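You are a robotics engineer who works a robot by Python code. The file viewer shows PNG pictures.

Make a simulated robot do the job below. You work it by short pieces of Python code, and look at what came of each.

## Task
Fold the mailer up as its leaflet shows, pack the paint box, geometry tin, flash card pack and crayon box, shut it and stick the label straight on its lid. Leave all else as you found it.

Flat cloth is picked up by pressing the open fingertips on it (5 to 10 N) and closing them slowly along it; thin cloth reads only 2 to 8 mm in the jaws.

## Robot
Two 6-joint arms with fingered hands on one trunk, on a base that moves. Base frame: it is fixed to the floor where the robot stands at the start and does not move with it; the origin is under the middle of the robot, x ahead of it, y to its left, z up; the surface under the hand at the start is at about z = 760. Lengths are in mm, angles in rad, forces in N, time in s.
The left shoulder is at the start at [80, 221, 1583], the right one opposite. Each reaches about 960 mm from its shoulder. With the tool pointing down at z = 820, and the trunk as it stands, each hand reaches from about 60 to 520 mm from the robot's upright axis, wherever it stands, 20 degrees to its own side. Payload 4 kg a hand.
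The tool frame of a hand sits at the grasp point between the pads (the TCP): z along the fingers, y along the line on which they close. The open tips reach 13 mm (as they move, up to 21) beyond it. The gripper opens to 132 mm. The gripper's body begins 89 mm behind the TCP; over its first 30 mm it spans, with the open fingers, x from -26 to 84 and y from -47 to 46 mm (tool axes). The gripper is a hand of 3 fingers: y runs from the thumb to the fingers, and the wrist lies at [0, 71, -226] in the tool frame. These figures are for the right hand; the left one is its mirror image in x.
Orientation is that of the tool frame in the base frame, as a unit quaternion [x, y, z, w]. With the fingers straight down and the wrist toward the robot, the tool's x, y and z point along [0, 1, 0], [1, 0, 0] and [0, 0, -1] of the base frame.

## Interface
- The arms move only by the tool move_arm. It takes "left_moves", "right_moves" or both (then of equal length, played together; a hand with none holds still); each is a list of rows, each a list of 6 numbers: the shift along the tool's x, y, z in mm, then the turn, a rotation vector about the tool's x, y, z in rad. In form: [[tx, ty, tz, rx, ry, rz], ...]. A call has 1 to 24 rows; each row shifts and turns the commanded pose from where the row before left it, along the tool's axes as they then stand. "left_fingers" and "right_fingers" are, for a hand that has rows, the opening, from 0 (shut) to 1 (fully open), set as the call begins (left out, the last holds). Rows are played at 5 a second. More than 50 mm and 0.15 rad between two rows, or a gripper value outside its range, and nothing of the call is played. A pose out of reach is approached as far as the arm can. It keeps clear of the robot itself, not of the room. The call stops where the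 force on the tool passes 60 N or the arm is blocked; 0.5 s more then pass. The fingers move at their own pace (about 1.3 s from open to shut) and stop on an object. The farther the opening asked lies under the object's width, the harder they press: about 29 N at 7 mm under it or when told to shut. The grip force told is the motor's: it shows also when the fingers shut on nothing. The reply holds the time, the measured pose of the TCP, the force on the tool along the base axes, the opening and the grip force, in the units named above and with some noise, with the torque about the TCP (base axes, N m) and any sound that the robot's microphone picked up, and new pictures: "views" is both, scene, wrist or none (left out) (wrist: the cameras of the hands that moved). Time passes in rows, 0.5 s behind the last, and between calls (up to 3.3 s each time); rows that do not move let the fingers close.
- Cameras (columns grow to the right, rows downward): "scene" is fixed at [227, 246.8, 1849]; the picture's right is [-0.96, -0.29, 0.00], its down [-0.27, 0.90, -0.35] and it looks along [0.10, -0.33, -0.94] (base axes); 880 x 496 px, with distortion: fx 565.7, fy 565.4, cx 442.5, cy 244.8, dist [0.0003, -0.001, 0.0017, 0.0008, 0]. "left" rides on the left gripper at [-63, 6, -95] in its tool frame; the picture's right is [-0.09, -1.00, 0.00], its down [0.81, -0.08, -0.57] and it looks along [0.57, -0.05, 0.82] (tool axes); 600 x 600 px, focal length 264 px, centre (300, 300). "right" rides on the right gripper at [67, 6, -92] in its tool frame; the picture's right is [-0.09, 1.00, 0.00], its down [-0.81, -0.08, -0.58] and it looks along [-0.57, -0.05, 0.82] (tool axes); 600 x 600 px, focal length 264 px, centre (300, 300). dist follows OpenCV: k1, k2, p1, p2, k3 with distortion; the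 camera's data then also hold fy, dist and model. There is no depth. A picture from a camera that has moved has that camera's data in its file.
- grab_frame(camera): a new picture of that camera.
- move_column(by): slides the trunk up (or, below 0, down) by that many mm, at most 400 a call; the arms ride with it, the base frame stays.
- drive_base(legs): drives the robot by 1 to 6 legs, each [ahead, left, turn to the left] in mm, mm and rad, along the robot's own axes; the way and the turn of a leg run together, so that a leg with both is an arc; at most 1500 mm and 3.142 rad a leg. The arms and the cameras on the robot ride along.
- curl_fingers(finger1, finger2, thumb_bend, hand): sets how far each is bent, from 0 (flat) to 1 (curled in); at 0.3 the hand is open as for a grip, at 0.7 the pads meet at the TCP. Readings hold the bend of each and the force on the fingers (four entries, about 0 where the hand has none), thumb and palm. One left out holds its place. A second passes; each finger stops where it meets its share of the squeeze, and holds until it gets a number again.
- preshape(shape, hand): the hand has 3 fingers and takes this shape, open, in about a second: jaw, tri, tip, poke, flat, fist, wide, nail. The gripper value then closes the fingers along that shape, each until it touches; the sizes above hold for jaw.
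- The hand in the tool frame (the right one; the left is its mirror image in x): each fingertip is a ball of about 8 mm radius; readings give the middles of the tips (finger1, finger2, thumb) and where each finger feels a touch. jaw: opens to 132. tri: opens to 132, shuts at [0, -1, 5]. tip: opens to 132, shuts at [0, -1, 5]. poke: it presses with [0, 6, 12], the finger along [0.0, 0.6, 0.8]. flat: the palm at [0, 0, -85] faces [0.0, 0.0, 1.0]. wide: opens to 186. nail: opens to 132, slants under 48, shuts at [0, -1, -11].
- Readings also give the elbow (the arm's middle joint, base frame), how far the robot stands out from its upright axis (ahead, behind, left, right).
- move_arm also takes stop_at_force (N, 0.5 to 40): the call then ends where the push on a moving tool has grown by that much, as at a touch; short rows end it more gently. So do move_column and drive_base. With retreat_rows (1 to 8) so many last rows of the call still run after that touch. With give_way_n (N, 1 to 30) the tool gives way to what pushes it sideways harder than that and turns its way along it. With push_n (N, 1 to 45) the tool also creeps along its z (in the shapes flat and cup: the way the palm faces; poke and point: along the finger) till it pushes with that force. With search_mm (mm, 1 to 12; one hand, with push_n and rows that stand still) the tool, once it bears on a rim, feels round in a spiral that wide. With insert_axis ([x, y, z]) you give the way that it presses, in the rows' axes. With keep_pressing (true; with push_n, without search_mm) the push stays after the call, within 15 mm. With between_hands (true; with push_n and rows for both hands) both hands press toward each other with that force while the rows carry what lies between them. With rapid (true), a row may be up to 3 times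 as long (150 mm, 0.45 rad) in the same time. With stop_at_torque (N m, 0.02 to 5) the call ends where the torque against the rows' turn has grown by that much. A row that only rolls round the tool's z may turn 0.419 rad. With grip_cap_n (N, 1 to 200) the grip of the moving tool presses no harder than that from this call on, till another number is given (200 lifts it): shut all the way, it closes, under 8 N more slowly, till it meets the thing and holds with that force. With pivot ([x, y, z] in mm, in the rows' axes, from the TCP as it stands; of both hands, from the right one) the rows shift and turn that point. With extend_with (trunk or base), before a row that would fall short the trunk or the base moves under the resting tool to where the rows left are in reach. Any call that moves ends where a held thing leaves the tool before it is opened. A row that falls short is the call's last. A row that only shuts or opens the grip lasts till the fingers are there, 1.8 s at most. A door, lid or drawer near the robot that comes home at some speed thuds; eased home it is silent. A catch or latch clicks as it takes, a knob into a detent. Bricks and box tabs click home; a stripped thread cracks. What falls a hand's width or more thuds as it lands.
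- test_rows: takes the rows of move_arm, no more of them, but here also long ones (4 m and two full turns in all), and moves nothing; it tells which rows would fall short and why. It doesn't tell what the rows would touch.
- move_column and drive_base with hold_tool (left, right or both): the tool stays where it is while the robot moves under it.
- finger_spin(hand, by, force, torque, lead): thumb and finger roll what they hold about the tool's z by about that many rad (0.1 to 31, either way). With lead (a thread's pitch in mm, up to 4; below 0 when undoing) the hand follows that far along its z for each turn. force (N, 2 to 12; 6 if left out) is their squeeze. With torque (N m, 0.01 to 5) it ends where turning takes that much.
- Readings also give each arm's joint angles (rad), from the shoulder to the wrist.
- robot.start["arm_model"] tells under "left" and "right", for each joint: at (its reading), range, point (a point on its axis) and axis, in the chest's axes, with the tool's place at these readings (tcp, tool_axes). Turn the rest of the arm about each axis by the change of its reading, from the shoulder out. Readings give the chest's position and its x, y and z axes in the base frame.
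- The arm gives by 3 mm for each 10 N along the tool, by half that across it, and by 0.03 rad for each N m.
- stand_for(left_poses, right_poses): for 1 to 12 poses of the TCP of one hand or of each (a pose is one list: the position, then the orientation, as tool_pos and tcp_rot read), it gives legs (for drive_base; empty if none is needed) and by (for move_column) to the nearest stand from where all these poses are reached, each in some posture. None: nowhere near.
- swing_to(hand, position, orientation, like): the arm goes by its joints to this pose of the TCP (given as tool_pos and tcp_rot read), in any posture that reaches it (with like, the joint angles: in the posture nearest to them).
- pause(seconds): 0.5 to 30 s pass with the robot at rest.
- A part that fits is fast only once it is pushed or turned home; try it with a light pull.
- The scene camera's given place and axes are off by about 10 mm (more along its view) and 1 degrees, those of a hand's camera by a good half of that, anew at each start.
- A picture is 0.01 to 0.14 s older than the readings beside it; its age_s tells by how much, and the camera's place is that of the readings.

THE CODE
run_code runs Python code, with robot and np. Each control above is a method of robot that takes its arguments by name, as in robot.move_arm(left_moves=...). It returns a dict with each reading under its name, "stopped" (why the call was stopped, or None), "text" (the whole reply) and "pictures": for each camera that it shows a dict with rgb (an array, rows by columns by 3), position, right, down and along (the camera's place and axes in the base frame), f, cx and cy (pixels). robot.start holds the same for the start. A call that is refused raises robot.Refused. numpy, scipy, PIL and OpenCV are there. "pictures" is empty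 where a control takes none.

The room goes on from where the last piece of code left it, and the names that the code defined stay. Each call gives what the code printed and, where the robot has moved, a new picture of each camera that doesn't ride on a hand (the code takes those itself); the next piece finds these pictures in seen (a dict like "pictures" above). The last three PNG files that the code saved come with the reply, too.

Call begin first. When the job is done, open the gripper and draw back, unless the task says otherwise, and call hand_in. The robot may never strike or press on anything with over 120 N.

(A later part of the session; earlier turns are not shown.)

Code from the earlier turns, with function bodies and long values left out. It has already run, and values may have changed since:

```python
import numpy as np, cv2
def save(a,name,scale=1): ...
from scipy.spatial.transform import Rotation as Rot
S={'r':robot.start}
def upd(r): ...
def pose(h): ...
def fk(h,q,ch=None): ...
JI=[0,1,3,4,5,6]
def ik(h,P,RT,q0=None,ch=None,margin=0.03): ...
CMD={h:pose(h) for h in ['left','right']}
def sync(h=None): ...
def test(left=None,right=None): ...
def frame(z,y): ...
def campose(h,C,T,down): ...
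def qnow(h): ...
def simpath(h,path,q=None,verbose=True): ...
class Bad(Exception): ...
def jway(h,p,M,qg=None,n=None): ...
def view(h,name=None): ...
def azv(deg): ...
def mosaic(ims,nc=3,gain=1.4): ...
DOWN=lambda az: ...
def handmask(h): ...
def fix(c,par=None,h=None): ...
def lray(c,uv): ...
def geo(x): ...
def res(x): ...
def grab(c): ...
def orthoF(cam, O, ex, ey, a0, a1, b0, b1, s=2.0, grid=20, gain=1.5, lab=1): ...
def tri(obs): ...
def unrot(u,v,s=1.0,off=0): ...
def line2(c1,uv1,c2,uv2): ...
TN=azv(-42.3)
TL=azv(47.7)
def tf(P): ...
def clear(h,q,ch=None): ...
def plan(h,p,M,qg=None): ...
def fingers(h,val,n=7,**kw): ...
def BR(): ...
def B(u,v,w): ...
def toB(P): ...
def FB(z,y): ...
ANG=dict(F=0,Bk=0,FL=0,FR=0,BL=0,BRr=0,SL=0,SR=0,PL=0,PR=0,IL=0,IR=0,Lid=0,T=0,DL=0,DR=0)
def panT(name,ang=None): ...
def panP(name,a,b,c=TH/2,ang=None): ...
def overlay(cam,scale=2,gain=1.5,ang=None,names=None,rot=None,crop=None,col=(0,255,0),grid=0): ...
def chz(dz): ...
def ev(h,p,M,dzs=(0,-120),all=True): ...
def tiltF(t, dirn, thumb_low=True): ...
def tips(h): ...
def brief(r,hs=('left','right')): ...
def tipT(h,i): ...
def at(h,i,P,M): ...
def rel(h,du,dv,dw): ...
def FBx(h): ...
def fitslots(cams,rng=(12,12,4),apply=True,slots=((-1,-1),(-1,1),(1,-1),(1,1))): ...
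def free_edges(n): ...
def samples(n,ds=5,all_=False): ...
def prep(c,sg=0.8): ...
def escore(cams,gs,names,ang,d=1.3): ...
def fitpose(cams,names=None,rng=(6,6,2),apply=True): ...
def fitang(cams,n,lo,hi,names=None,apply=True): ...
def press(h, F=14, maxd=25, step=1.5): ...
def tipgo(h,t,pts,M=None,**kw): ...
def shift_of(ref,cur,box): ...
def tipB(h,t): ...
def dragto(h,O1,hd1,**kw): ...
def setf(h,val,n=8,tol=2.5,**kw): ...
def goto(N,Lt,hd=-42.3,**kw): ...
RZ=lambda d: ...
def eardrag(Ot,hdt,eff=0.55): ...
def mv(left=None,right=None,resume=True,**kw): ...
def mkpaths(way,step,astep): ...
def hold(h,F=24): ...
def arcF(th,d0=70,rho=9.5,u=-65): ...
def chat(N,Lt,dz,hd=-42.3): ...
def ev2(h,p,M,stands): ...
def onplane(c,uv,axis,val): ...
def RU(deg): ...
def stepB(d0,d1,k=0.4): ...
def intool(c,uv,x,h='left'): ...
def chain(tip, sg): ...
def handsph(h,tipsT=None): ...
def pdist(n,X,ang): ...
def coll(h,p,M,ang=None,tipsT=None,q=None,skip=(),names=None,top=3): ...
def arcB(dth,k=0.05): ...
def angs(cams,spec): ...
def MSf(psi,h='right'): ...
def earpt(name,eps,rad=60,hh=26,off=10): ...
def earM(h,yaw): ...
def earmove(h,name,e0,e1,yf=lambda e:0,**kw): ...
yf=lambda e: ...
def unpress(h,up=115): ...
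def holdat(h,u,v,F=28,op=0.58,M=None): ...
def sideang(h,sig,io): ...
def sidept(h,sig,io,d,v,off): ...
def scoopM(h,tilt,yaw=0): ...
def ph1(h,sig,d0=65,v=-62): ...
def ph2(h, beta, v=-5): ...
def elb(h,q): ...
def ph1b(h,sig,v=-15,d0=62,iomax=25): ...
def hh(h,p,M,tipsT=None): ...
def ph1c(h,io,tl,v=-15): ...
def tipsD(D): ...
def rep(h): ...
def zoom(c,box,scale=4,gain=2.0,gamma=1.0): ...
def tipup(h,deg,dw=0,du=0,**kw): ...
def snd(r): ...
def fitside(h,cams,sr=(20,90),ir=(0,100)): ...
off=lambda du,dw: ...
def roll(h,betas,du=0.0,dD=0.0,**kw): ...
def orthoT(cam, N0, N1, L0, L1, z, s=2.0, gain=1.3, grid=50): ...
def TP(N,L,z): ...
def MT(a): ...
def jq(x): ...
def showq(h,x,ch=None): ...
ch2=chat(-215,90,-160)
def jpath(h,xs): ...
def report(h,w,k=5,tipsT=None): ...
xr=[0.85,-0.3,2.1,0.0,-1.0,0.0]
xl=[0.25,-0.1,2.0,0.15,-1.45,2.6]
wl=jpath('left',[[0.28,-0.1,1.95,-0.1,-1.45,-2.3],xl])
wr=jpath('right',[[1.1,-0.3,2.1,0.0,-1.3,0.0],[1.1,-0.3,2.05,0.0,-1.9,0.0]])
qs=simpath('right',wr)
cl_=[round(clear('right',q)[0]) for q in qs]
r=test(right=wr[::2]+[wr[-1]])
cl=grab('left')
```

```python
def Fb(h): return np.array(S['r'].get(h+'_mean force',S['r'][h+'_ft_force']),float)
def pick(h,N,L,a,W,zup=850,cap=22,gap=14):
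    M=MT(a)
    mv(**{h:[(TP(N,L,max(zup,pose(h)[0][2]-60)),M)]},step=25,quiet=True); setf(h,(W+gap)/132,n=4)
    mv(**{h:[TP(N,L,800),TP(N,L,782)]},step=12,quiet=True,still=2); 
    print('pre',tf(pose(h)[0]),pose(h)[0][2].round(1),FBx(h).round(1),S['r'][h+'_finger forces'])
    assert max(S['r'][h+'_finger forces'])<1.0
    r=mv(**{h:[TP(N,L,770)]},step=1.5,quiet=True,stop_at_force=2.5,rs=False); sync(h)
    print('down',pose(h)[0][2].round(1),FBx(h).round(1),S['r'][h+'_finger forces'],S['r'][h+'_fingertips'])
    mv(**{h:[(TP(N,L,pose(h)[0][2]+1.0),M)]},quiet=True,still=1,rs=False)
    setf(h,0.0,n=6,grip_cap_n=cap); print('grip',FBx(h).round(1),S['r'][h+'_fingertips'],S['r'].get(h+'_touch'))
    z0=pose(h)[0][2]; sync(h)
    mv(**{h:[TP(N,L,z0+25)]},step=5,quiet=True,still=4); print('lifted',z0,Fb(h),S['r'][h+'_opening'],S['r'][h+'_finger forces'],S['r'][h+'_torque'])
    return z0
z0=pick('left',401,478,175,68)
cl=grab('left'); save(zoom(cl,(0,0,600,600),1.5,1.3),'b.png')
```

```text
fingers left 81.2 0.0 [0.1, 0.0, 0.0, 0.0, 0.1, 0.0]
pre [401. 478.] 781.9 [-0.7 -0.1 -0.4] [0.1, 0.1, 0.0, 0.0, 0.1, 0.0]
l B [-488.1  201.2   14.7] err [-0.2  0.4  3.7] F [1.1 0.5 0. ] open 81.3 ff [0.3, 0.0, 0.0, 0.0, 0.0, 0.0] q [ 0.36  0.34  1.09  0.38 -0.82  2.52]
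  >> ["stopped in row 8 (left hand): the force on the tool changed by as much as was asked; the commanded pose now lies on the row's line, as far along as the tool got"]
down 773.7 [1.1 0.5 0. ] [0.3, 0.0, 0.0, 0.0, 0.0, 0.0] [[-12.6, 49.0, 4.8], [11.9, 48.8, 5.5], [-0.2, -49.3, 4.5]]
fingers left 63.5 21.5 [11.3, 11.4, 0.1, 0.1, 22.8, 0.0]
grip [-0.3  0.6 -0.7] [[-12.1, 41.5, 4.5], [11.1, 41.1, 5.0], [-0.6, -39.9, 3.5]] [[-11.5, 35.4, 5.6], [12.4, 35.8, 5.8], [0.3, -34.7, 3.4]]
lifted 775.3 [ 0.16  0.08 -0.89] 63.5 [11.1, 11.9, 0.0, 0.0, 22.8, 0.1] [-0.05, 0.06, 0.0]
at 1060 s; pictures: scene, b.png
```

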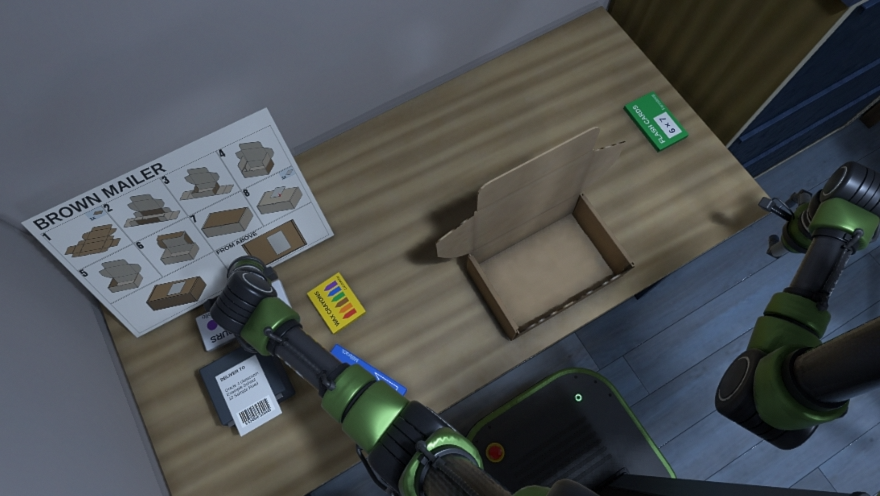

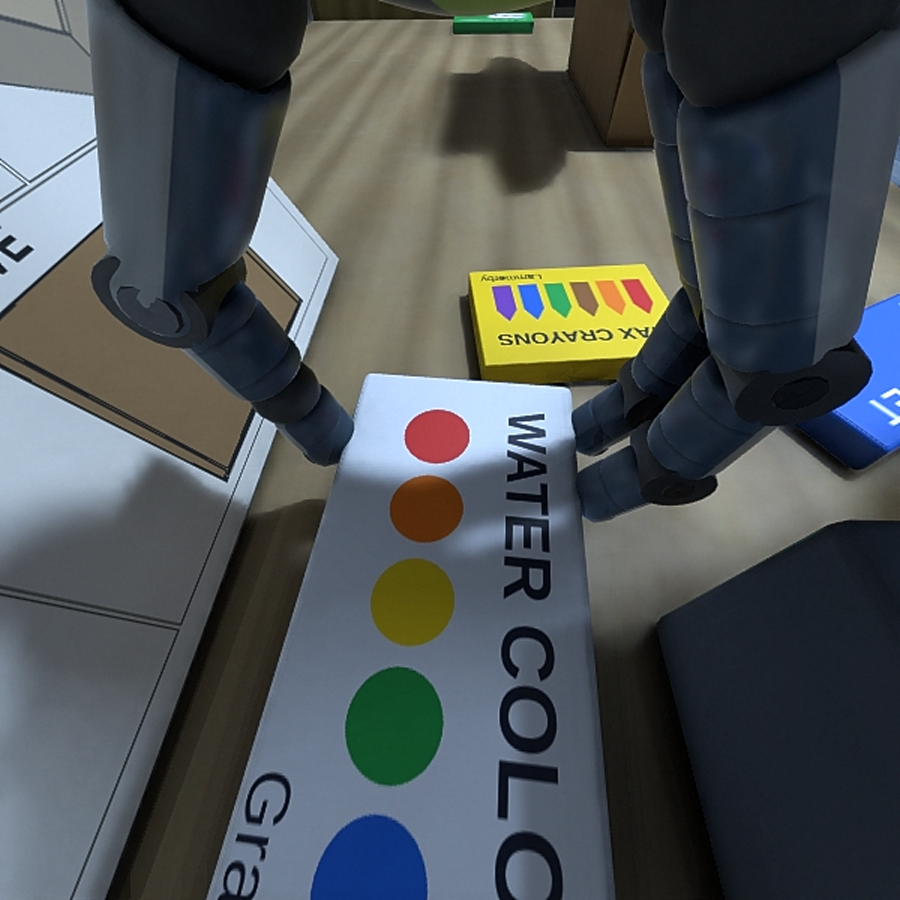

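```python
h='left'
mv(left=[TP(395,465,830),TP(385,455,885)],step=12,quiet=True,still=1)
def itemclear(p,M,pts):
    X=p+np.array(pts,float)@M.T; out=[]
    for n in ('DL','Lid','T','SL','F','Bk','SR','DR'): out.append((round(float(pdist(n,X,ANG).min())),n))
    N_=X[:,:2]@TN[:2]; L_=X[:,:2]@TL[:2]
    out.append((round(float(X[:,2].min()-775)),'items'))
    d=np.sqrt(np.maximum(0,np.maximum(200-N_,N_-340))**2+np.maximum(0,np.maximum(505-L_,L_-640))**2+np.maximum(0,X[:,2]-840)**2); out.append((round(float(d.min())),'disp'))
    m=(L_>295)&(X[:,2]<1060)
    if m.any(): out.append((round(float((474+(X[m,2]-759)*0.28-N_[m]).min())),'leaflet'))
    return sorted(out)[:2]
PB=[[x,y,z] for x in np.linspace(-141,28,8) for y in (-35,0,35) for z in (0,17)]
Mv=FB([0,0,-1],[0,-1,0])
wl=jpath(h,[[0.3,-0.05,1.9,0.2,-1.45,2.6],[0.3,-0.05,1.9,0.0,-1.6,0.0],[0.2,-0.1,1.95,-0.1,-1.5,-2.0],[-0.3,-0.12,2.0,-0.25,-1.45,-2.6]])
qs=simpath(h,wl)
for (p_,M_),q_ in list(zip(wl,qs))[::4]+[(wl[-1],qs[-1])]: print(tf(p_),round(p_[2]),'tilt',round(np.degrees(np.arccos(-M_[2,2]))),coll(h,p_,M_,q=q_,top=1),itemclear(p_,M_,PB),round(clear(h,q_)[0]),elb(h,q_))
cl=grab('left'); save(zoom(cl,(0,0,600,600),1.5,1.3),'b.png')
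```

```text
[332. 443.] 876 tilt 5 [(102, 'table', 'th_9')] [(20, 'disp'), (81, 'items')] 98 [168. 250.]
[223. 442.] 876 tilt 18 [(95, 'table', 'th_9')] [(21, 'disp'), (72, 'items')] 168 [ 96. 226.]
[236. 476.] 884 tilt 27 [(99, 'table', 'th_9')] [(30, 'disp'), (73, 'items')] 168 [ 96. 226.]
[258. 499.] 895 tilt 37 [(105, 'table', 'th_9')] [(32, 'disp'), (80, 'items')] 170 [ 96. 226.]
[285. 509.] 907 tilt 45 [(113, 'table', 'th_9')] [(26, 'disp'), (89, 'items')] 172 [ 96. 226.]
[311. 504.] 917 tilt 51 [(119, 'table', 'th_9')] [(34, 'disp'), (83, 'leaflet')] 173 [ 96. 226.]
[332. 486.] 922 tilt 54 [(121, 'table', 'th_9')] [(41, 'disp'), (85, 'leaflet')] 172 [ 96. 226.]
[343. 459.] 922 tilt 54 [(120, 'table', 'th_9')] [(48, 'disp'), (108, 'items')] 149 [ 96. 226.]
[348. 418.] 922 tilt 54 [(121, 'table', 'th_9')] [(72, 'disp'), (92, 'items')] 143 [ 92. 225.]
[338. 379.] 917 tilt 51 [(118, 'table', 'th_9')] [(58, 'DL'), (73, 'items')] 158 [ 89. 223.]
[315. 348.] 908 tilt 46 [(112, 'table', 'th_9')] [(55, 'items'), (80, 'DL')] 171 [ 85. 222.]
[284. 330.] 897 tilt 39 [(98, 'DL', 'f1_9')] [(44, 'items'), (105, 'DL')] 169 [ 82. 221.]
[250. 328.] 885 tilt 30 [(98, 'table', 'th_9')] [(42, 'items'), (102, 'DL')] 167 [ 78. 220.]
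[219. 248.] 882 tilt 17 [(60, 'DL', 'bracket')] [(65, 'DL'), (65, 'items')] 175 [ 73. 221.]
[204. 217.] 885 tilt 12 [(34, 'DL', 'palm')] [(45, 'DL'), (63, 'SL')] 180 [ 71. 223.]
at 1062 s; pictures: scene, b.png
```

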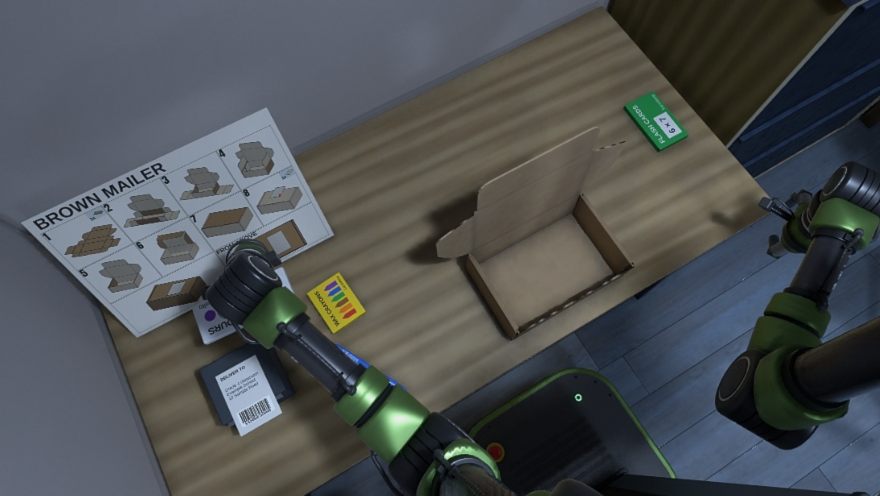

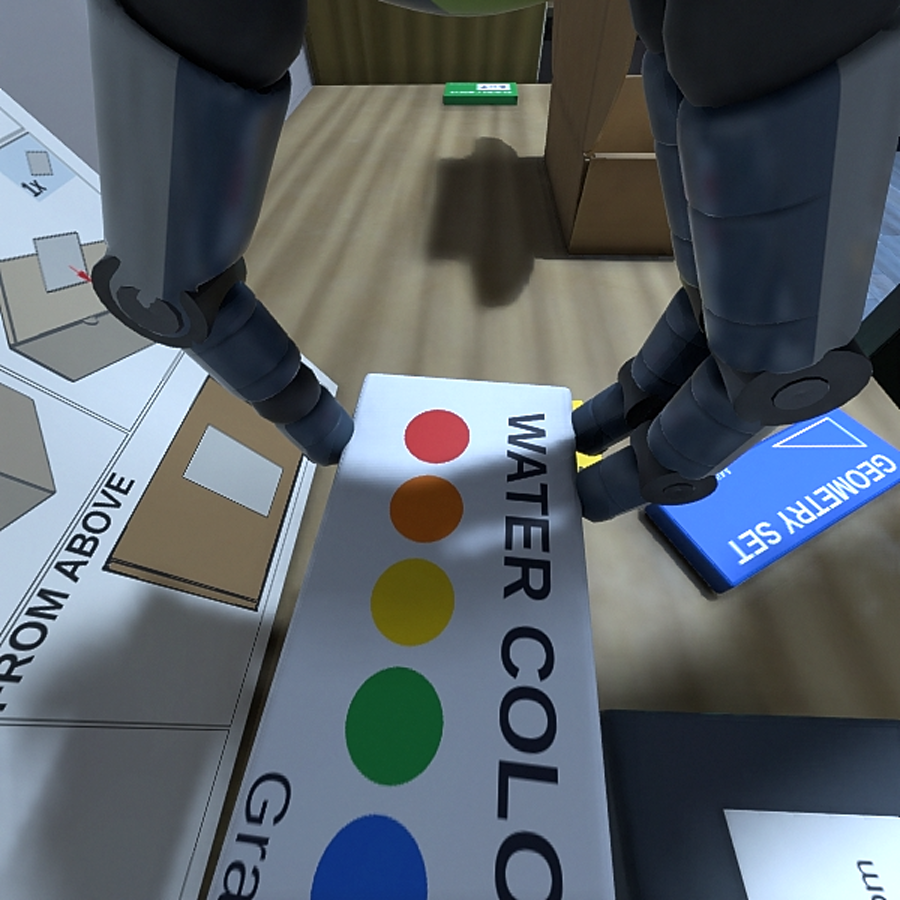

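```python
def MTt(a,t): return Rot.from_rotvec(-TL*np.radians(t)).as_matrix()@MT(a)
print((MTt(0,15)[:,2]@TN).round(2))
def spinpath(a0,a1,Pf,tf_):
    n=int(abs(a1-a0)/7)+1
    return [(Pf(a),MTt(a,tf_(a))) for a in np.linspace(a0,a1,n+1)]
Pf=lambda a: TP(np.interp(a,[-182,-90,0,90,175],[150,190,220,240,250]),np.interp(a,[-182,-90,0,175],[280,370,390,390]),885)
tl=lambda a: np.interp(a,[-182,-120,-50,0,50,120,175],[0,0,16,20,16,0,0])
wl=[(TP(330,410,890),MT(175))]+spinpath(175,-182,Pf,tl)
qs=simpath(h,wl)
for (p_,M_),q_ in list(zip(wl,qs))[::4]+[(wl[-1],qs[-1])]: print(tf(p_),round(p_[2]),q_[JI].round(2),coll(h,p_,M_,q=q_,top=1),itemclear(p_,M_,PB),round(clear(h,q_)[0]),elb(h,q_))
```

```text
0.26
IK FAIL left 16 54 [437. 130. 885.] 6.3 0.055 [ 0.38 -0.03  1.86  0.66 -2.01  1.06]
Traceback (most recent call last):
  File "code161", line 10, in <module>
    for (p_,M_),q_ in list(zip(wl,qs))[::4]+[(wl[-1],qs[-1])]: print(tf(p_),round(p_[2]),q_[JI].round(2),coll(h,p_,M_,q=q_,top=1),itemclear(p_,M_,PB),round(clear(h,q_)[0]),elb(h,q_))
                           ~~~^^^^^^^
TypeError: 'NoneType' object is not iterable
at 1062 s; pictures: none, as the robot has not moved
```

```python
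tl=lambda a: np.interp(a,[-182,-150,-90,-40,0,40,90,150,175],[0,0,14,26,29,26,14,0,0])
Pf=lambda a: TP(np.interp(a,[-182,-90,0,90,175],[150,200,250,240,250]),np.interp(a,[-182,-90,0,175],[280,390,400,380]),885)
wl=[(TP(330,410,890),MT(175))]+spinpath(175,-182,Pf,tl)
qs=simpath(h,wl)
for (p_,M_),q_ in list(zip(wl,qs))[::3]+[(wl[-1],qs[-1])]: print(tf(p_),round(p_[2]),q_[JI].round(2),coll(h,p_,M_,q=q_,top=1),itemclear(p_,M_,PB),round(clear(h,q_)[0]),elb(h,q_))
```

```text
IK FAIL left 18 54 [445. 127. 885.] 3.5 0.033 [ 0.4  -0.07  1.9   0.58 -2.01  0.72]
Traceback (most recent call last):
  File "code162", line 5, in <module>
    for (p_,M_),q_ in list(zip(wl,qs))[::3]+[(wl[-1],qs[-1])]: print(tf(p_),round(p_[2]),q_[JI].round(2),coll(h,p_,M_,q=q_,top=1),itemclear(p_,M_,PB),round(clear(h,q_)[0]),elb(h,q_))
                           ~~~^^^^^^^
TypeError: 'NoneType' object is not iterable
at 1062 s; pictures: none, as the robot has not moved
```

```python
mv(left=[TP(330,410,890),TP(250,380,885)],step=20,quiet=True)
r=upd(robot.move_column(by=110,hold_tool='left')); sync(); brief(r,['left']); print(r['chest position'])
tl=lambda a: np.interp(a,[-182,-150,-90,-40,0,40,90,150,175],[0,0,8,16,19,16,8,0,0])
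wl=spinpath(175,-182,Pf,tl)
qs=simpath(h,wl)
for (p_,M_),q_ in list(zip(wl,qs))[::3]+[(wl[-1],qs[-1])]: print(tf(p_),round(p_[2]),q_[JI].round(2),coll(h,p_,M_,q=q_,top=1),itemclear(p_,M_,PB),round(clear(h,q_)[0]),elb(h,q_))
```

```text
l B [-383.6   53.4  125.4] err [0. 0. 0.] F [ 0.6 -0.2 -0.4] open 63.7 ff [11.1, 11.8, 0.0, 0.1, 22.9, 0.0] q [ 0.24 -0.16  1.7   0.27 -0.88  2.72]
[-95.5, 209.8, 1535.8]
[250. 380.] 885 [ 0.23 -0.15  1.69  0.27 -0.88  2.72] [(113, 'table', 'f2_9')] [(28, 'disp'), (93, 'items')] 182 [ 60. 216.]
[248. 382.] 885 [ 0.31 -0.12  1.66  0.53 -1.06  2.24] [(113, 'table', 'f2_9')] [(28, 'disp'), (93, 'items')] 182 [ 72. 218.]
[245. 385.] 885 [ 0.37 -0.09  1.62  0.69 -1.26  1.83] [(112, 'table', 'f2_9')] [(31, 'disp'), (91, 'items')] 182 [ 82. 222.]
[243. 387.] 885 [ 0.4  -0.05  1.58  0.74 -1.48  1.49] [(111, 'table', 'f2_9')] [(52, 'disp'), (90, 'items')] 182 [ 95. 228.]
[240. 389.] 885 [ 0.41 -0.01  1.54  0.7  -1.67  1.18] [(111, 'table', 'f2_9')] [(85, 'disp'), (89, 'items')] 181 [107. 233.]
[242. 392.] 885 [ 0.39  0.02  1.51  0.6  -1.82  0.86] [(112, 'table', 'th_9')] [(76, 'disp'), (86, 'items')] 180 [119. 238.]
[244. 394.] 885 [ 0.36  0.03  1.51  0.44 -1.92  0.54] [(109, 'table', 'th_9')] [(72, 'disp'), (83, 'items')] 179 [125. 238.]
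[247. 396.] 885 [ 0.31  0.04  1.51  0.24 -1.96  0.22] [(105, 'table', 'th_9')] [(74, 'disp'), (75, 'DL')] 177 [127. 237.]
[249. 399.] 885 [ 0.26  0.03  1.53  0.02 -1.95 -0.1 ] [(102, 'table', 'th_9')] [(78, 'DL'), (82, 'disp')] 176 [126. 233.]
[244. 399.] 885 [ 0.2   0.    1.56 -0.2  -1.9  -0.39] [(102, 'table', 'th_9')] [(75, 'disp'), (75, 'items')] 176 [117. 228.]
[233. 397.] 885 [ 0.13 -0.04  1.6  -0.39 -1.83 -0.67] [(105, 'table', 'th_9')] [(64, 'items'), (71, 'disp')] 177 [100. 223.]
[221. 394.] 885 [ 0.08 -0.09  1.64 -0.55 -1.71 -0.95] [(108, 'table', 'th_9')] [(61, 'items'), (72, 'disp')] 179 [ 81. 221.]
[210. 392.] 885 [ 0.04 -0.15  1.68 -0.66 -1.57 -1.22] [(112, 'table', 'th_9')] [(66, 'items'), (78, 'disp')] 180 [ 60. 220.]
[199. 387.] 885 [ 0.02 -0.21  1.73 -0.71 -1.39 -1.5 ] [(112, 'table', 'f1_9')] [(74, 'items'), (88, 'disp')] 181 [ 37. 220.]
[187. 362.] 885 [-0.05 -0.27  1.79 -0.7  -1.23 -1.76] [(111, 'table', 'f1_9')] [(81, 'items'), (104, 'disp')] 182 [ 13. 224.]
[176. 337.] 885 [-0.1  -0.33  1.83 -0.61 -1.08 -2.05] [(112, 'table', 'f1_9')] [(88, 'items'), (105, 'disp')] 182 [ -6. 229.]
[165. 313.] 885 [-0.12 -0.37  1.87 -0.44 -0.93 -2.41] [(113, 'table', 'f2_9')] [(86, 'disp'), (93, 'items')] 182 [-23. 233.]
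[154. 288.] 885 [-0.13 -0.42  1.9  -0.19 -0.81 -2.84] [(113, 'DL', 'th_4')] [(82, 'disp'), (93, 'items')] 182 [-39. 236.]
[150. 280.] 885 [-0.13 -0.43  1.91 -0.09 -0.79 -3.  ] [(102, 'DL', 'th_4')] [(90, 'disp'), (93, 'items')] 182 [-43. 237.]
at 1067 s; pictures: scene
```

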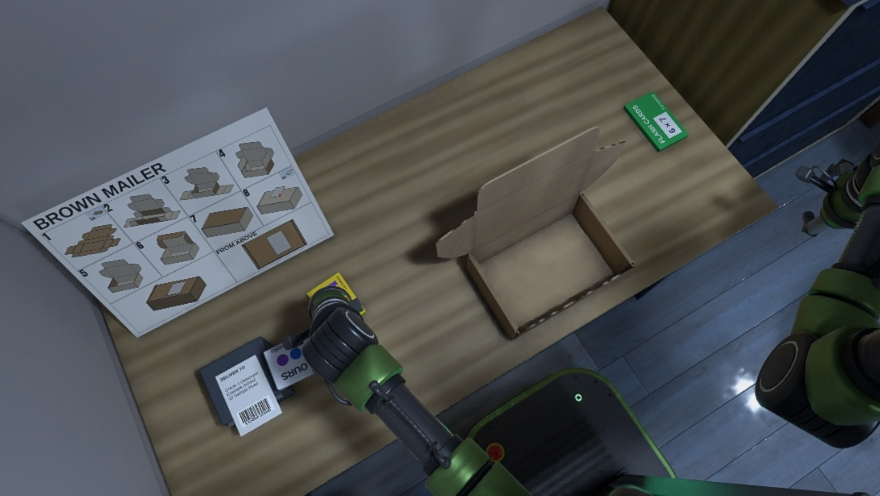

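```python
wl=spinpath(175,-150,Pf,tl)
mv(left=wl,step=20,astep=0.1,quiet=True,still=1)
print(S['r']['left_opening'],S['r']['left_torque'])
w2=[(B(-170,-40,135),MT(-170)),(B(56,-20,135),Mv)]
mv(left=[w2[0]],step=20,quiet=True)
r=upd(robot.move_column(by=-100,hold_tool='left')); sync(); print(r['chest position'])
for P in (B(56,-20,135),B(56,2,110),B(56,2,60),B(56,2,19)):
    q,e,a=ik(h,P,Mv); print(round(e,1),q[JI].round(2),elb(h,q),coll(h,P,Mv,q=q,skip=('th_9','f1_9','f2_9','th_8','f1_8','f2_8')),itemclear(P,Mv,PB))
mv(left=[w2[1]],step=20,quiet=True,still=2)
cl=grab('left'); save(overlay(cl,1.6,1.4),'b.png')
```

```text
63.6 [-0.07, 0.03, -0.02]
[-96.4, 210.7, 1439.9]
0.0 [-1.02  0.14  1.67 -0.57 -1.41 -2.18] [125. 143.] [(37, 'Lid', 'th_4'), (61, 'F', 'f1_7'), (65, 'T', 'th_3')] [(45, 'F'), (54, 'SL')]
0.0 [-0.98  0.17  1.56 -0.57 -1.32 -2.17] [134. 137.] [(13, 'Lid', 'th_4'), (44, 'Bk', 'th_7'), (48, 'F', 'f1_7')] [(43, 'SL'), (44, 'SR')]
0.0 [-0.98  0.17  1.41 -0.59 -1.2  -2.09] [135. 136.] [(10, 'Lid', 'th_4'), (18, 'Bk', 'th_5'), (22, 'F', 'f2_4')] [(27, 'items'), (42, 'SL')]
0.0 [-0.98  0.19  1.27 -0.62 -1.09 -2.01] [139. 130.] [(8, 'Bk', 'th_4'), (12, 'F', 'f2_4'), (15, 'Lid', 'th_4')] [(-14, 'items'), (42, 'SL')]
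at 1096 s; pictures: scene, b.png
```

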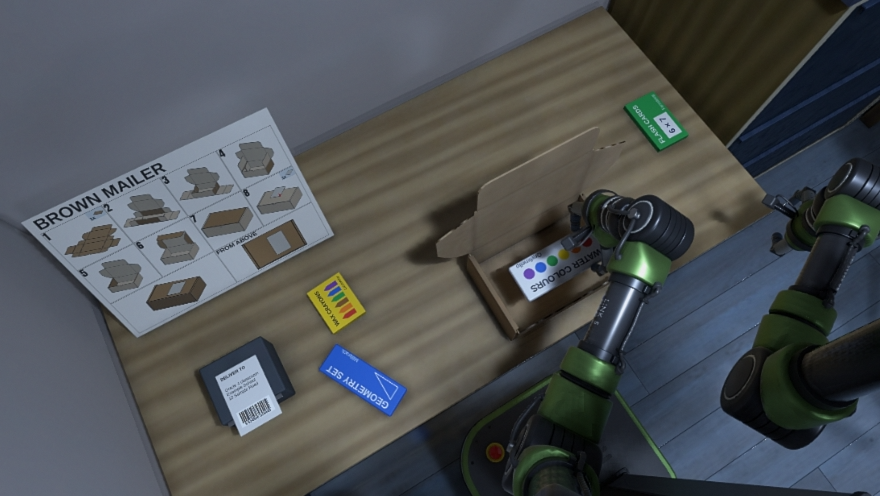

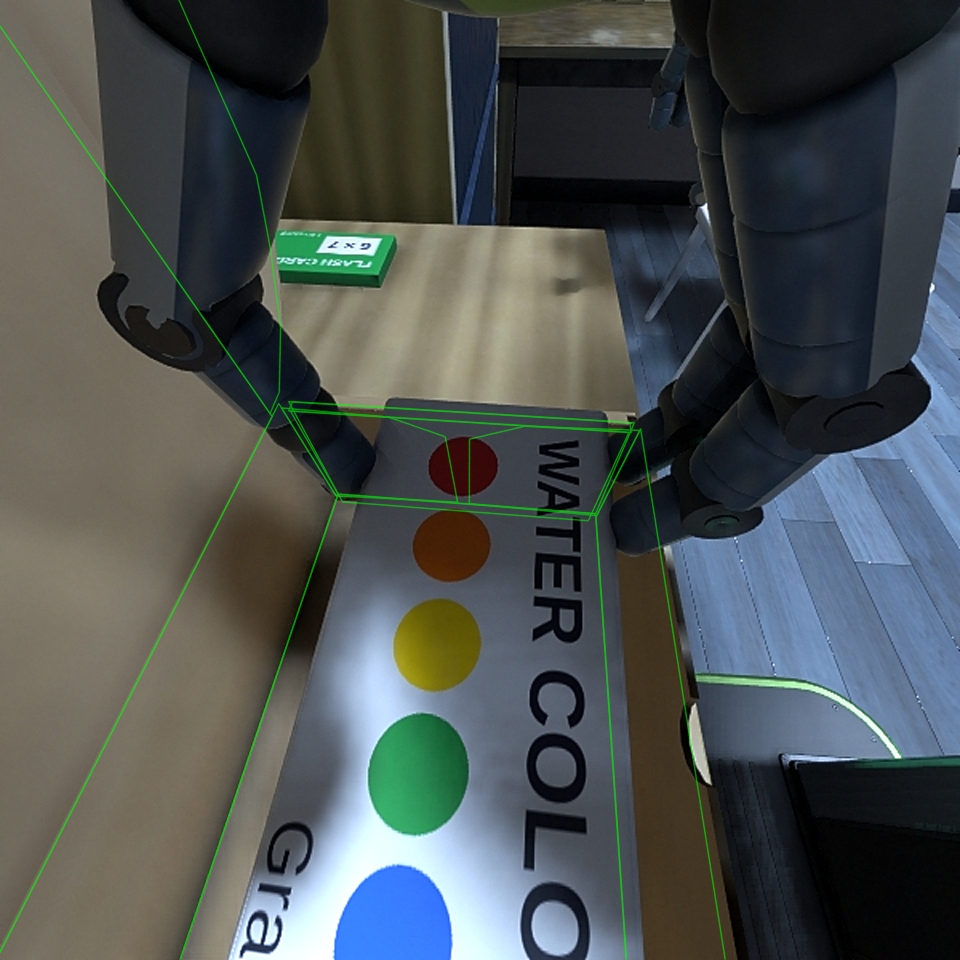

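```python
def place(h,u,v,wexp,W,M,gap=9):
    mv(**{h:[(B(u,v,max(110,wexp+45)),M),B(u,v,wexp+12)]},step=10,quiet=True,still=2,stop_at_force=5)
    f0=Fb(h); print('above',toB(pose(h)[0]).round(1),FBx(h).round(1))
    assert toB(pose(h)[0])[2]<wexp+16
    for k in range(14):
        mv(**{h:[rel(h,0,0,-(3 if k<2 else 1.3))]},quiet=True,still=3,rs=False)
        if Fb(h)[2]-f0[2]>2.2: break
    print('touch',toB(pose(h)[0]).round(1),FBx(h).round(1),S['r'][h+'_torque'])
    r=setf(h,(W+gap)/132,n=5); print(FBx(h).round(1)); sync(h)
    c=toB(pose(h)[0]); r=mv(**{h:[B(c[0],c[1],c[2]+20),B(c[0],c[1]-3,100),B(c[0],c[1]-20,135)]},step=10,quiet=True,still=1); snd(r)
place('left',56,2,19,65,Mv)
cl=grab('left'); save(overlay(cl,1.6,1.4),'b.png')
```

```text
above [59.8  1.9 29.6] [-0.1  0.6 -1.2]
touch [57.5  3.3 18.7] [-0.1 -1.3  2.2] [-0.06, -0.14, 0.04]
fingers left 73.4 0.0 [0.2, 0.9, 0.0, 0.0, 0.4, 0.0]
[ 0.4 -0.   1.8]
at 1113 s; pictures: scene, b.png
```

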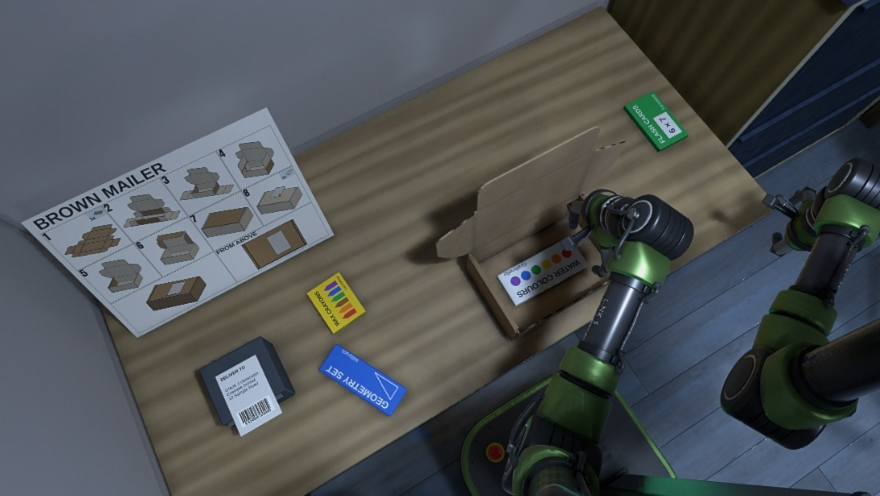

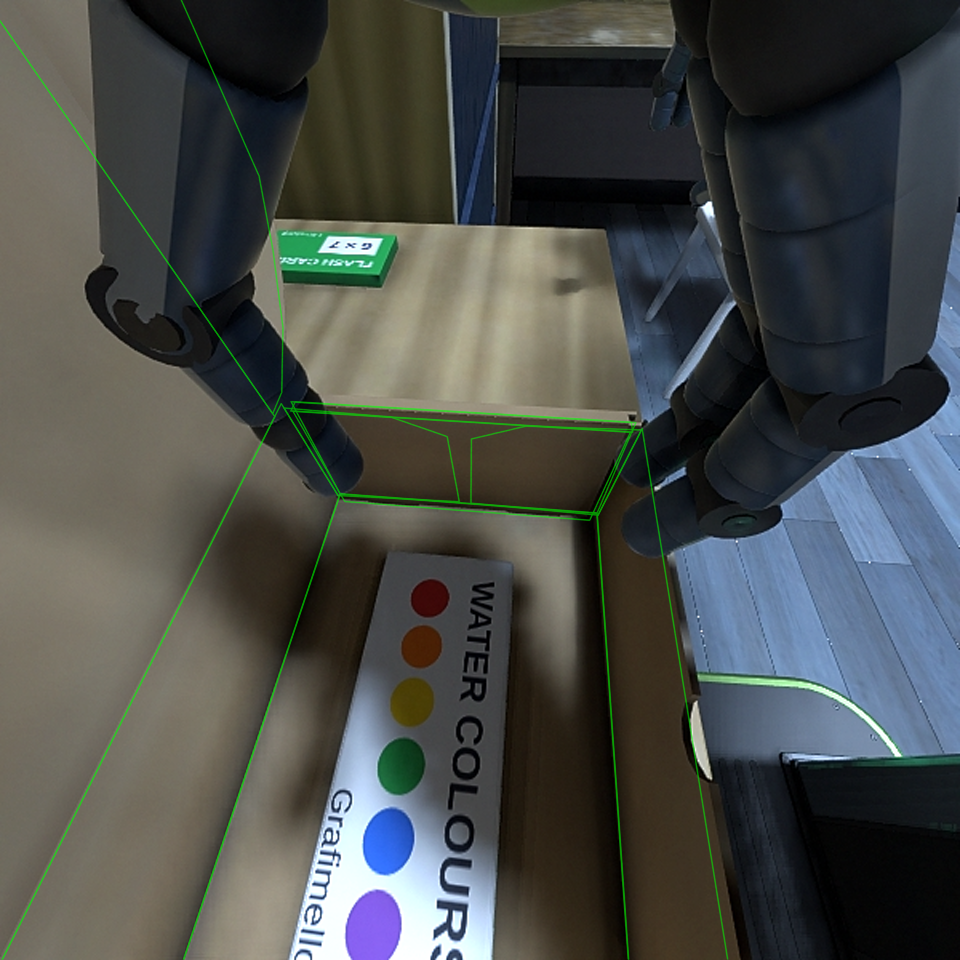

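```python
h='left'
def safe(h,w,minc=15,**kw):
    paths=mkpaths({h:w},25,0.1)[h]; qs=simpath(h,paths)
    assert qs is not None
    c=min((coll(h,p_,M_,q=q_,top=1)[0] for (p_,M_),q_ in zip(paths,qs))); c2=min(clear(h,q_) for q_ in qs)
    el=[elb(h,q_) for q_ in qs]; 
    print('safe',c,round(c2[0]),c2[1],'q',qs[-1][JI].round(2))
    assert c[0]>=minc and c2[0]>=minc, 'too close'
    kw.setdefault('quiet',True); kw.setdefault('step',25)
    return mv(**{h:w},**kw)
safe(h,[(B(-170,-40,135),MT(-160)),(TP(170,330,875),MT(-110)),(TP(187,401,840),MT(-63))],still=2)
cl=grab('left'); save(orthoT(cl,70,320,290,520,775,3,1.2,25),'a.png')
```

```text
safe (33, 'Lid', 'th_4') 137 table4 q [ 0.08 -0.07  1.75 -0.68 -1.91 -1.33]
at 1120 s; pictures: scene, a.png
```

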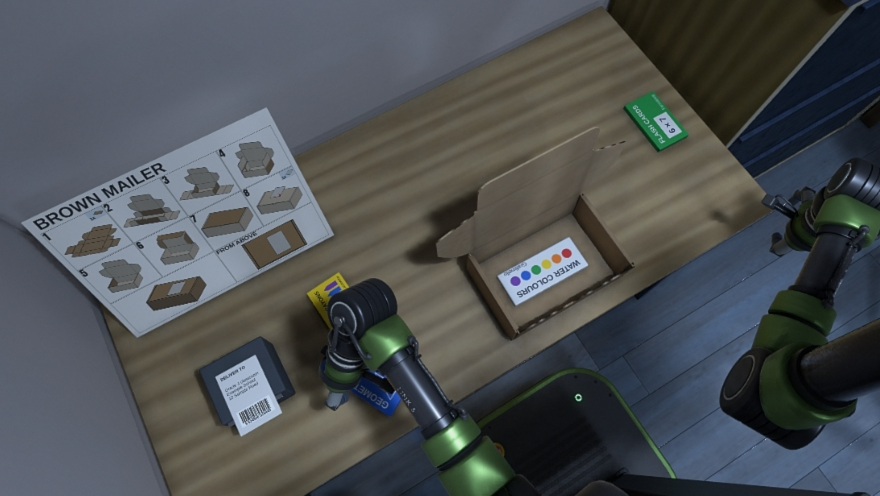

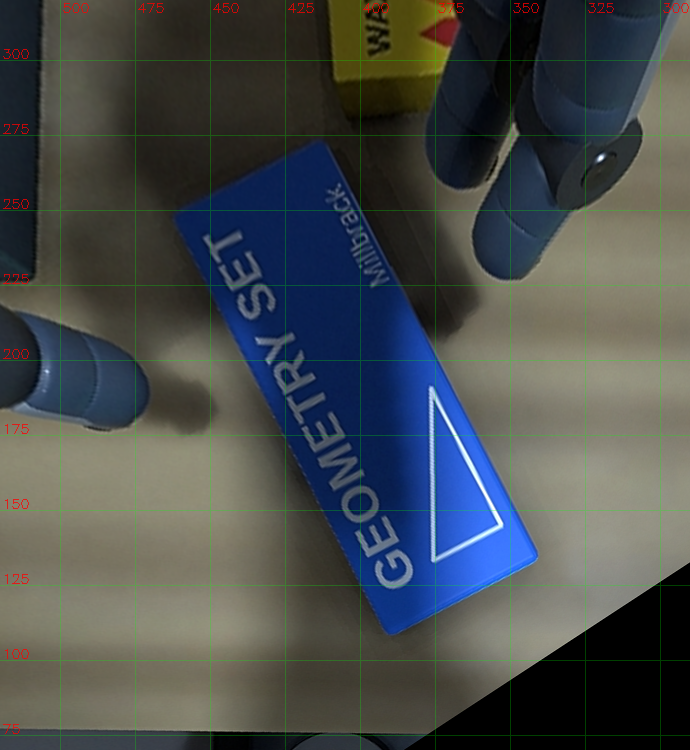

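```python
z0=pick('left',189.5,401.3,-63,56,zup=830)
print(S['r']['left_touch'])
safe(h,[TP(187,401,840),(TP(170,330,880),MT(-110)),(B(-170,-40,135),MT(-160)),(B(0,-20,135),Mv)],step=20,still=2)
cl=grab('left'); save(overlay(cl,1.6,1.4),'b.png'); print(S['r']['left_opening'],Fb(h))
```

```text
fingers left 69.9 0.1 [0.1, 0.1, 0.1, 0.0, 0.0, 0.0]
pre [190. 403.] 781.0 [-0.5 -0.2 -0.4] [0.0, 0.0, 0.0, 0.0, 0.1, 0.1]
l B [-405.2   -7.6   15.2] err [-1.   0.4  4.2] F [ 1.3 -0.9  0.3] open 69.7 ff [0.0, 0.0, 0.1, 0.0, 0.0, 0.0] q [ 0.08 -0.05  1.55 -0.65 -1.76 -1.21]
  >> ["stopped in row 8 (left hand): the force on the tool changed by as much as was asked; the commanded pose now lies on the row's line, as far along as the tool got"]
down 774.2 [ 1.3 -0.9  0.3] [0.0, 0.0, 0.1, 0.0, 0.0, 0.0] [[-11.9, 43.3, 4.7], [12.3, 43.4, 5.3], [0.5, -43.8, 3.9]]
fingers left 52.8 22.0 [10.5, 10.6, 0.0, 0.0, 21.2, 0.0]
grip [ 0.1 -1.2  0.5] [[-11.9, 35.7, 5.6], [11.6, 34.2, 5.9], [0.2, -34.3, 2.8]] [[-11.6, 29.0, 5.4], [10.8, 28.4, 4.8], [0.4, -29.4, 3.1]]
lifted 775.5 [ 0.17 -0.04 -0.89] 52.8 [10.5, 10.6, 0.1, 0.1, 21.1, 0.0] [-0.02, 0.0, -0.04]
[[-11.8, 29.3, 4.9], [11.2, 28.4, 4.7], [0.0, -28.8, 3.5]]
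safe (36, 'PL', 'f1_9') 117 table4 q [-0.94  0.02  1.81 -0.54 -1.39 -2.26]
52.3 [-0.06 -0.27 -1.32]
at 1138 s; pictures: scene, b.png
```

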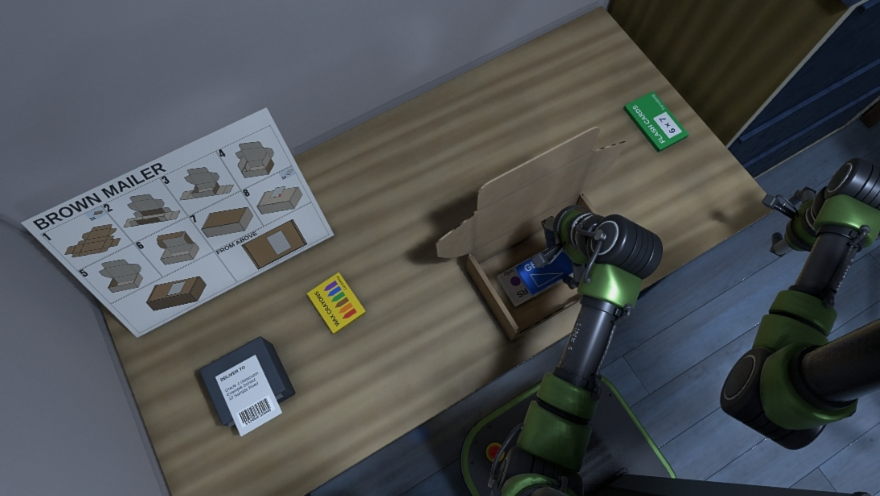

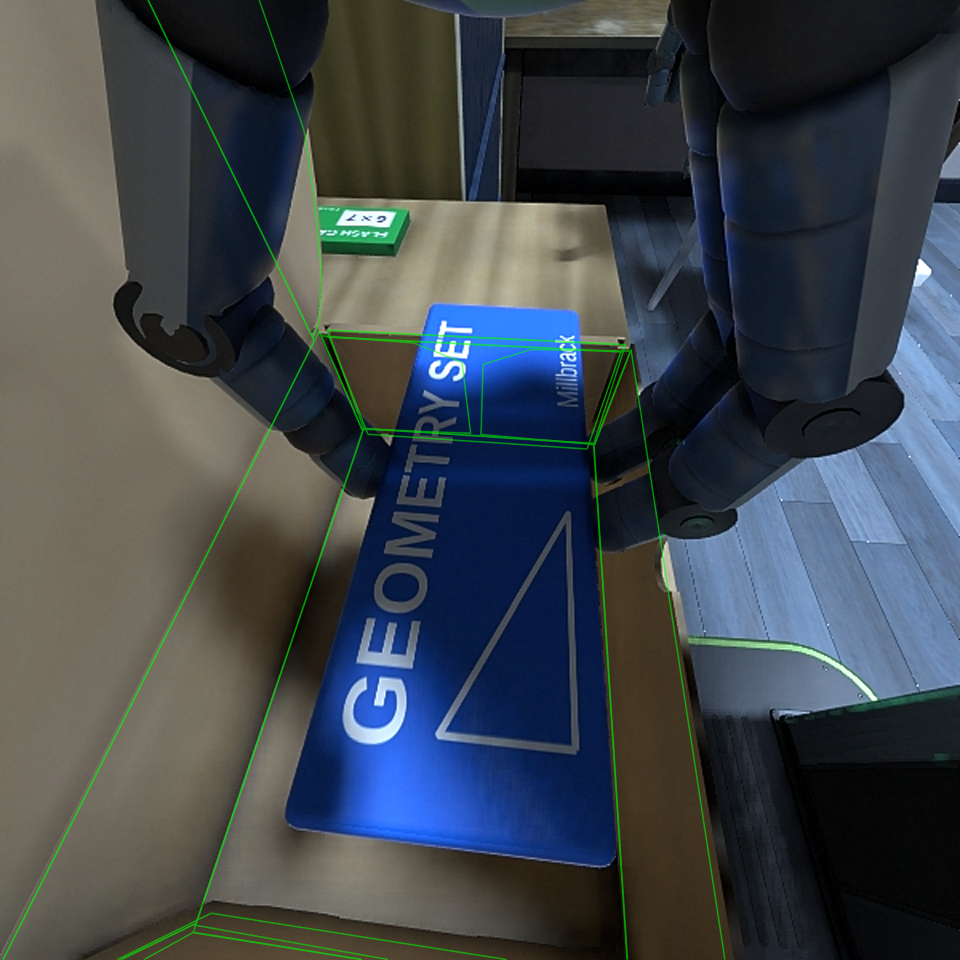

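```python
place('left',0,3,34,54,Mv)
cl=grab('left'); save(overlay(cl,1.6,1.4),'b.png')
# stand for the flash cards
stands=[(-215,-130,-145),(-215,-180,-145),(-230,-150,-120)]
ev2('right',TP(342,-410,775),MT(87.3),stands); ev2('right',TP(342,-410,880),MT(87.3),stands)
ev2('right',B(0,0,50),Mv,stands); ev2('right',B(0,-20,135),Mv,stands)
```

```text
above [ 0.1  2.8 46.8] [-0.2 -0.8 -1.6]
touch [ 0.2  2.9 33.4] [-0.4  0.4  1.3] [0.02, 0.05, 0.0]
fingers left 62.0 0.0 [0.0, 0.1, 0.0, 0.0, 0.0, 0.1]
[-0.1  0.  -0.3]
right [402. 172.  16.] (-215, -130, -145) [([-0.02, 0.31, 1.09, -0.7, -1.49, -1.41], 30, [229.0, -218.0])]
right [402. 172.  16.] (-215, -180, -145) [([-0.13, 0.33, 1.07, -0.69, -1.55, -1.33], 30, [232.0, -201.0])]
right [402. 172.  16.] (-230, -150, -120) [([-0.06, 0.4, 0.88, -0.7, -1.42, -1.3], 30, [259.0, -210.0])]
right [402. 172. 121.] (-215, -130, -145) [([-0.02, 0.28, 1.45, -0.71, -1.74, -1.62], 30, [217.0, -218.0])]
right [402. 172. 121.] (-215, -180, -145) [([-0.13, 0.29, 1.44, -0.71, -1.8, -1.54], 30, [219.0, -203.0])]
right [402. 172. 121.] (-230, -150, -120) [([-0.06, 0.32, 1.31, -0.7, -1.69, -1.53], 30, [232.0, -211.0])]
right [ 0.  0. 50.] (-215, -130, -145) [([-0.95, 0.14, 1.43, -0.61, -1.21, -2.04], 106, [129.0, -149.0])]
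right [ 0.  0. 50.] (-215, -180, -145) [([-1.01, 0.26, 1.27, -0.64, -1.21, -1.96], 106, [148.0, -109.0])]
right [ 0.  0. 50.] (-230, -150, -120) [([-0.95, 0.22, 1.25, -0.63, -1.12, -1.98], 106, [147.0, -124.0])]
right [  0. -20. 135.] (-215, -130, -145) [([-0.99, 0.11, 1.71, -0.59, -1.44, -2.15], 191, [121.0, -155.0])]
right [  0. -20. 135.] (-215, -180, -145) [([-1.05, 0.23, 1.56, -0.61, -1.44, -2.09], 191, [138.0, -117.0])]
right [  0. -20. 135.] (-230, -150, -120) [([-0.99, 0.17, 1.56, -0.59, -1.36, -2.11], 191, [134.0, -137.0])]
at 1155 s; pictures: scene, b.png
```

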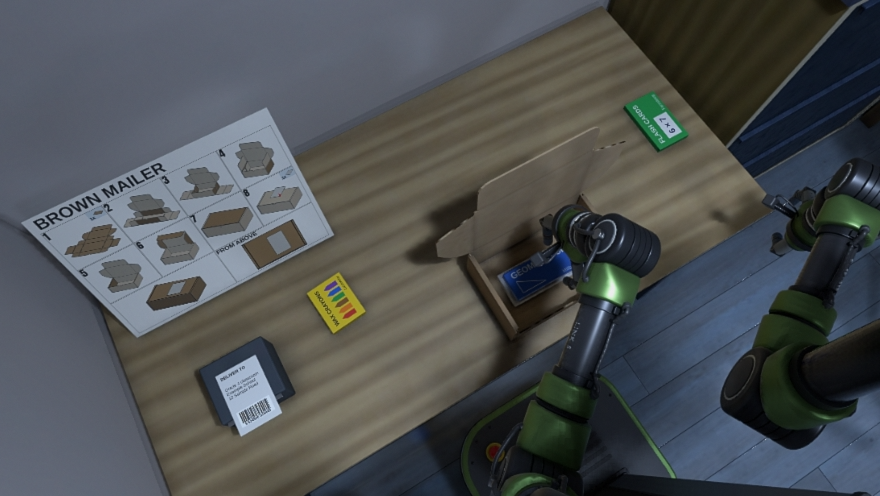

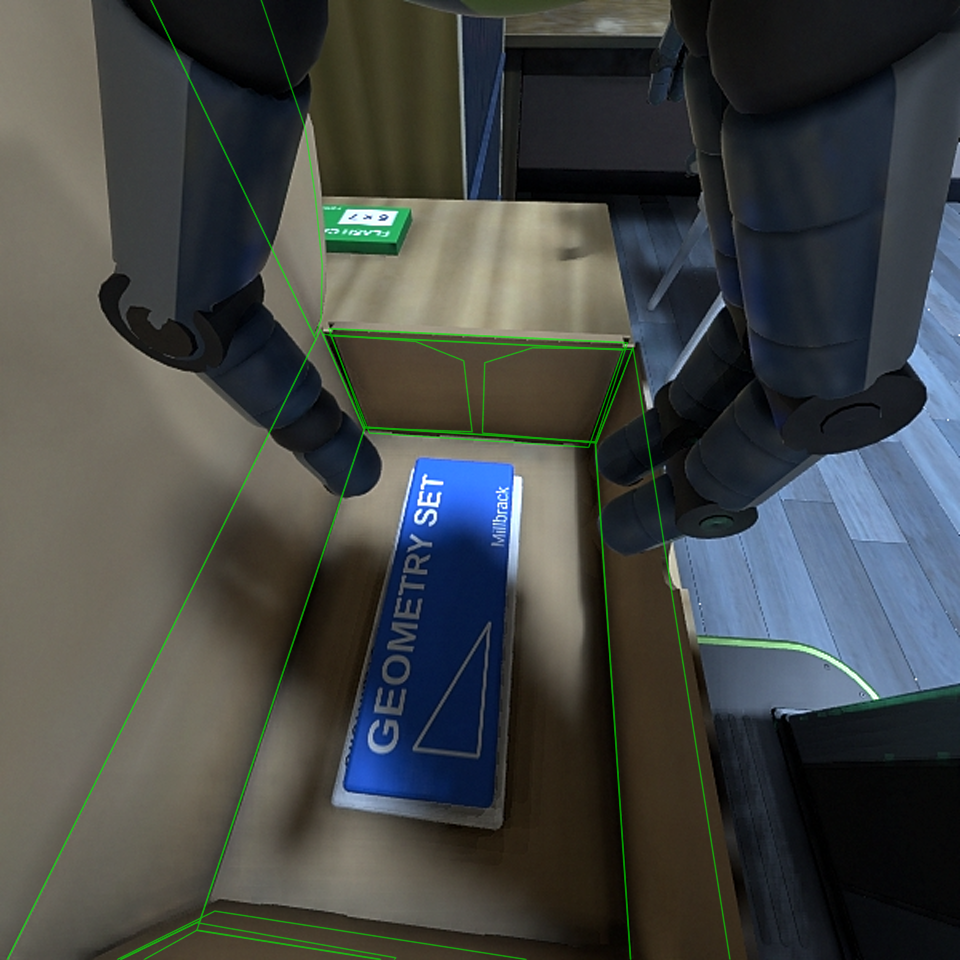

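```python
safe('left',[(B(-170,-40,135),MT(-160)),(TP(170,330,880),MT(-110)),(TP(200,420,880),MT(-100))])
goto(-215,-30)
h='right'
print(qnow(h)[JI].round(2),tf(pose(h)[0]))
Pc=TP(200,-380,870); Mc=MT(87.3)
q,e,a=ik(h,Pc,Mc,[0,0,0,1.6,-0.7,-1.7,-1.5]); print(q[JI].round(2),e)
wr=jway(h,Pc,Mc,q); report(h,wr,3)
```

```text
safe (36, 'PL', 'f1_9') 177 table4 q [ 0.12 -0.14  1.94 -0.66 -1.56 -1.94]
l B [-296.2    3.9  122.1] err [0. 0. 0.] F [-0.1 -0.3  0.3] open 62.1 ff [0.0, 0.0, 0.0, 0.0, 0.0, 0.0] q [ 0.12 -0.15  1.96 -0.66 -1.56 -1.94]
r B [ 551.2 -150.8   99.3] err [0. 0. 0.] F [ 0.3 -0.   0.6] open 52.2 ff [0.0, 0.0, 0.1, 0.0, 0.0, 0.0] q [ 1.1  -0.3   2.03  0.   -1.89 -0.  ]
[-182.5, 119.5, -0.737] [-215.  -34.]
[ 1.1  -0.3   2.03  0.   -1.89 -0.  ] [  15. -549.]
[ 0.15 -0.1   1.87 -0.7  -1.66 -1.78] 2.3437142008433856e-13
[  34. -546.] 859 [(106, 'table', 'f1_9')] 125 cabinet6 [  43. -162.]
[  89. -528.] 861 [(72, 'table', 'th_9')] 51 cabinet6 [  42. -178.]
[ 134. -496.] 861 [(74, 'table', 'th_9')] 22 cabinet6 [  45. -193.]
[ 166. -458.] 860 [(77, 'table', 'th_9')] 57 cabinet4 [  52. -206.]
[ 186. -421.] 861 [(83, 'table', 'th_9')] 56 cabinet4 [  62. -215.]
[ 197. -389.] 867 [(94, 'table', 'th_9')] 57 cabinet7 [  74. -220.]
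[ 200. -380.] 870 [(97, 'table', 'f2_9')] 61 cabinet7 [  78. -221.]
at 1162 s; pictures: scene
```

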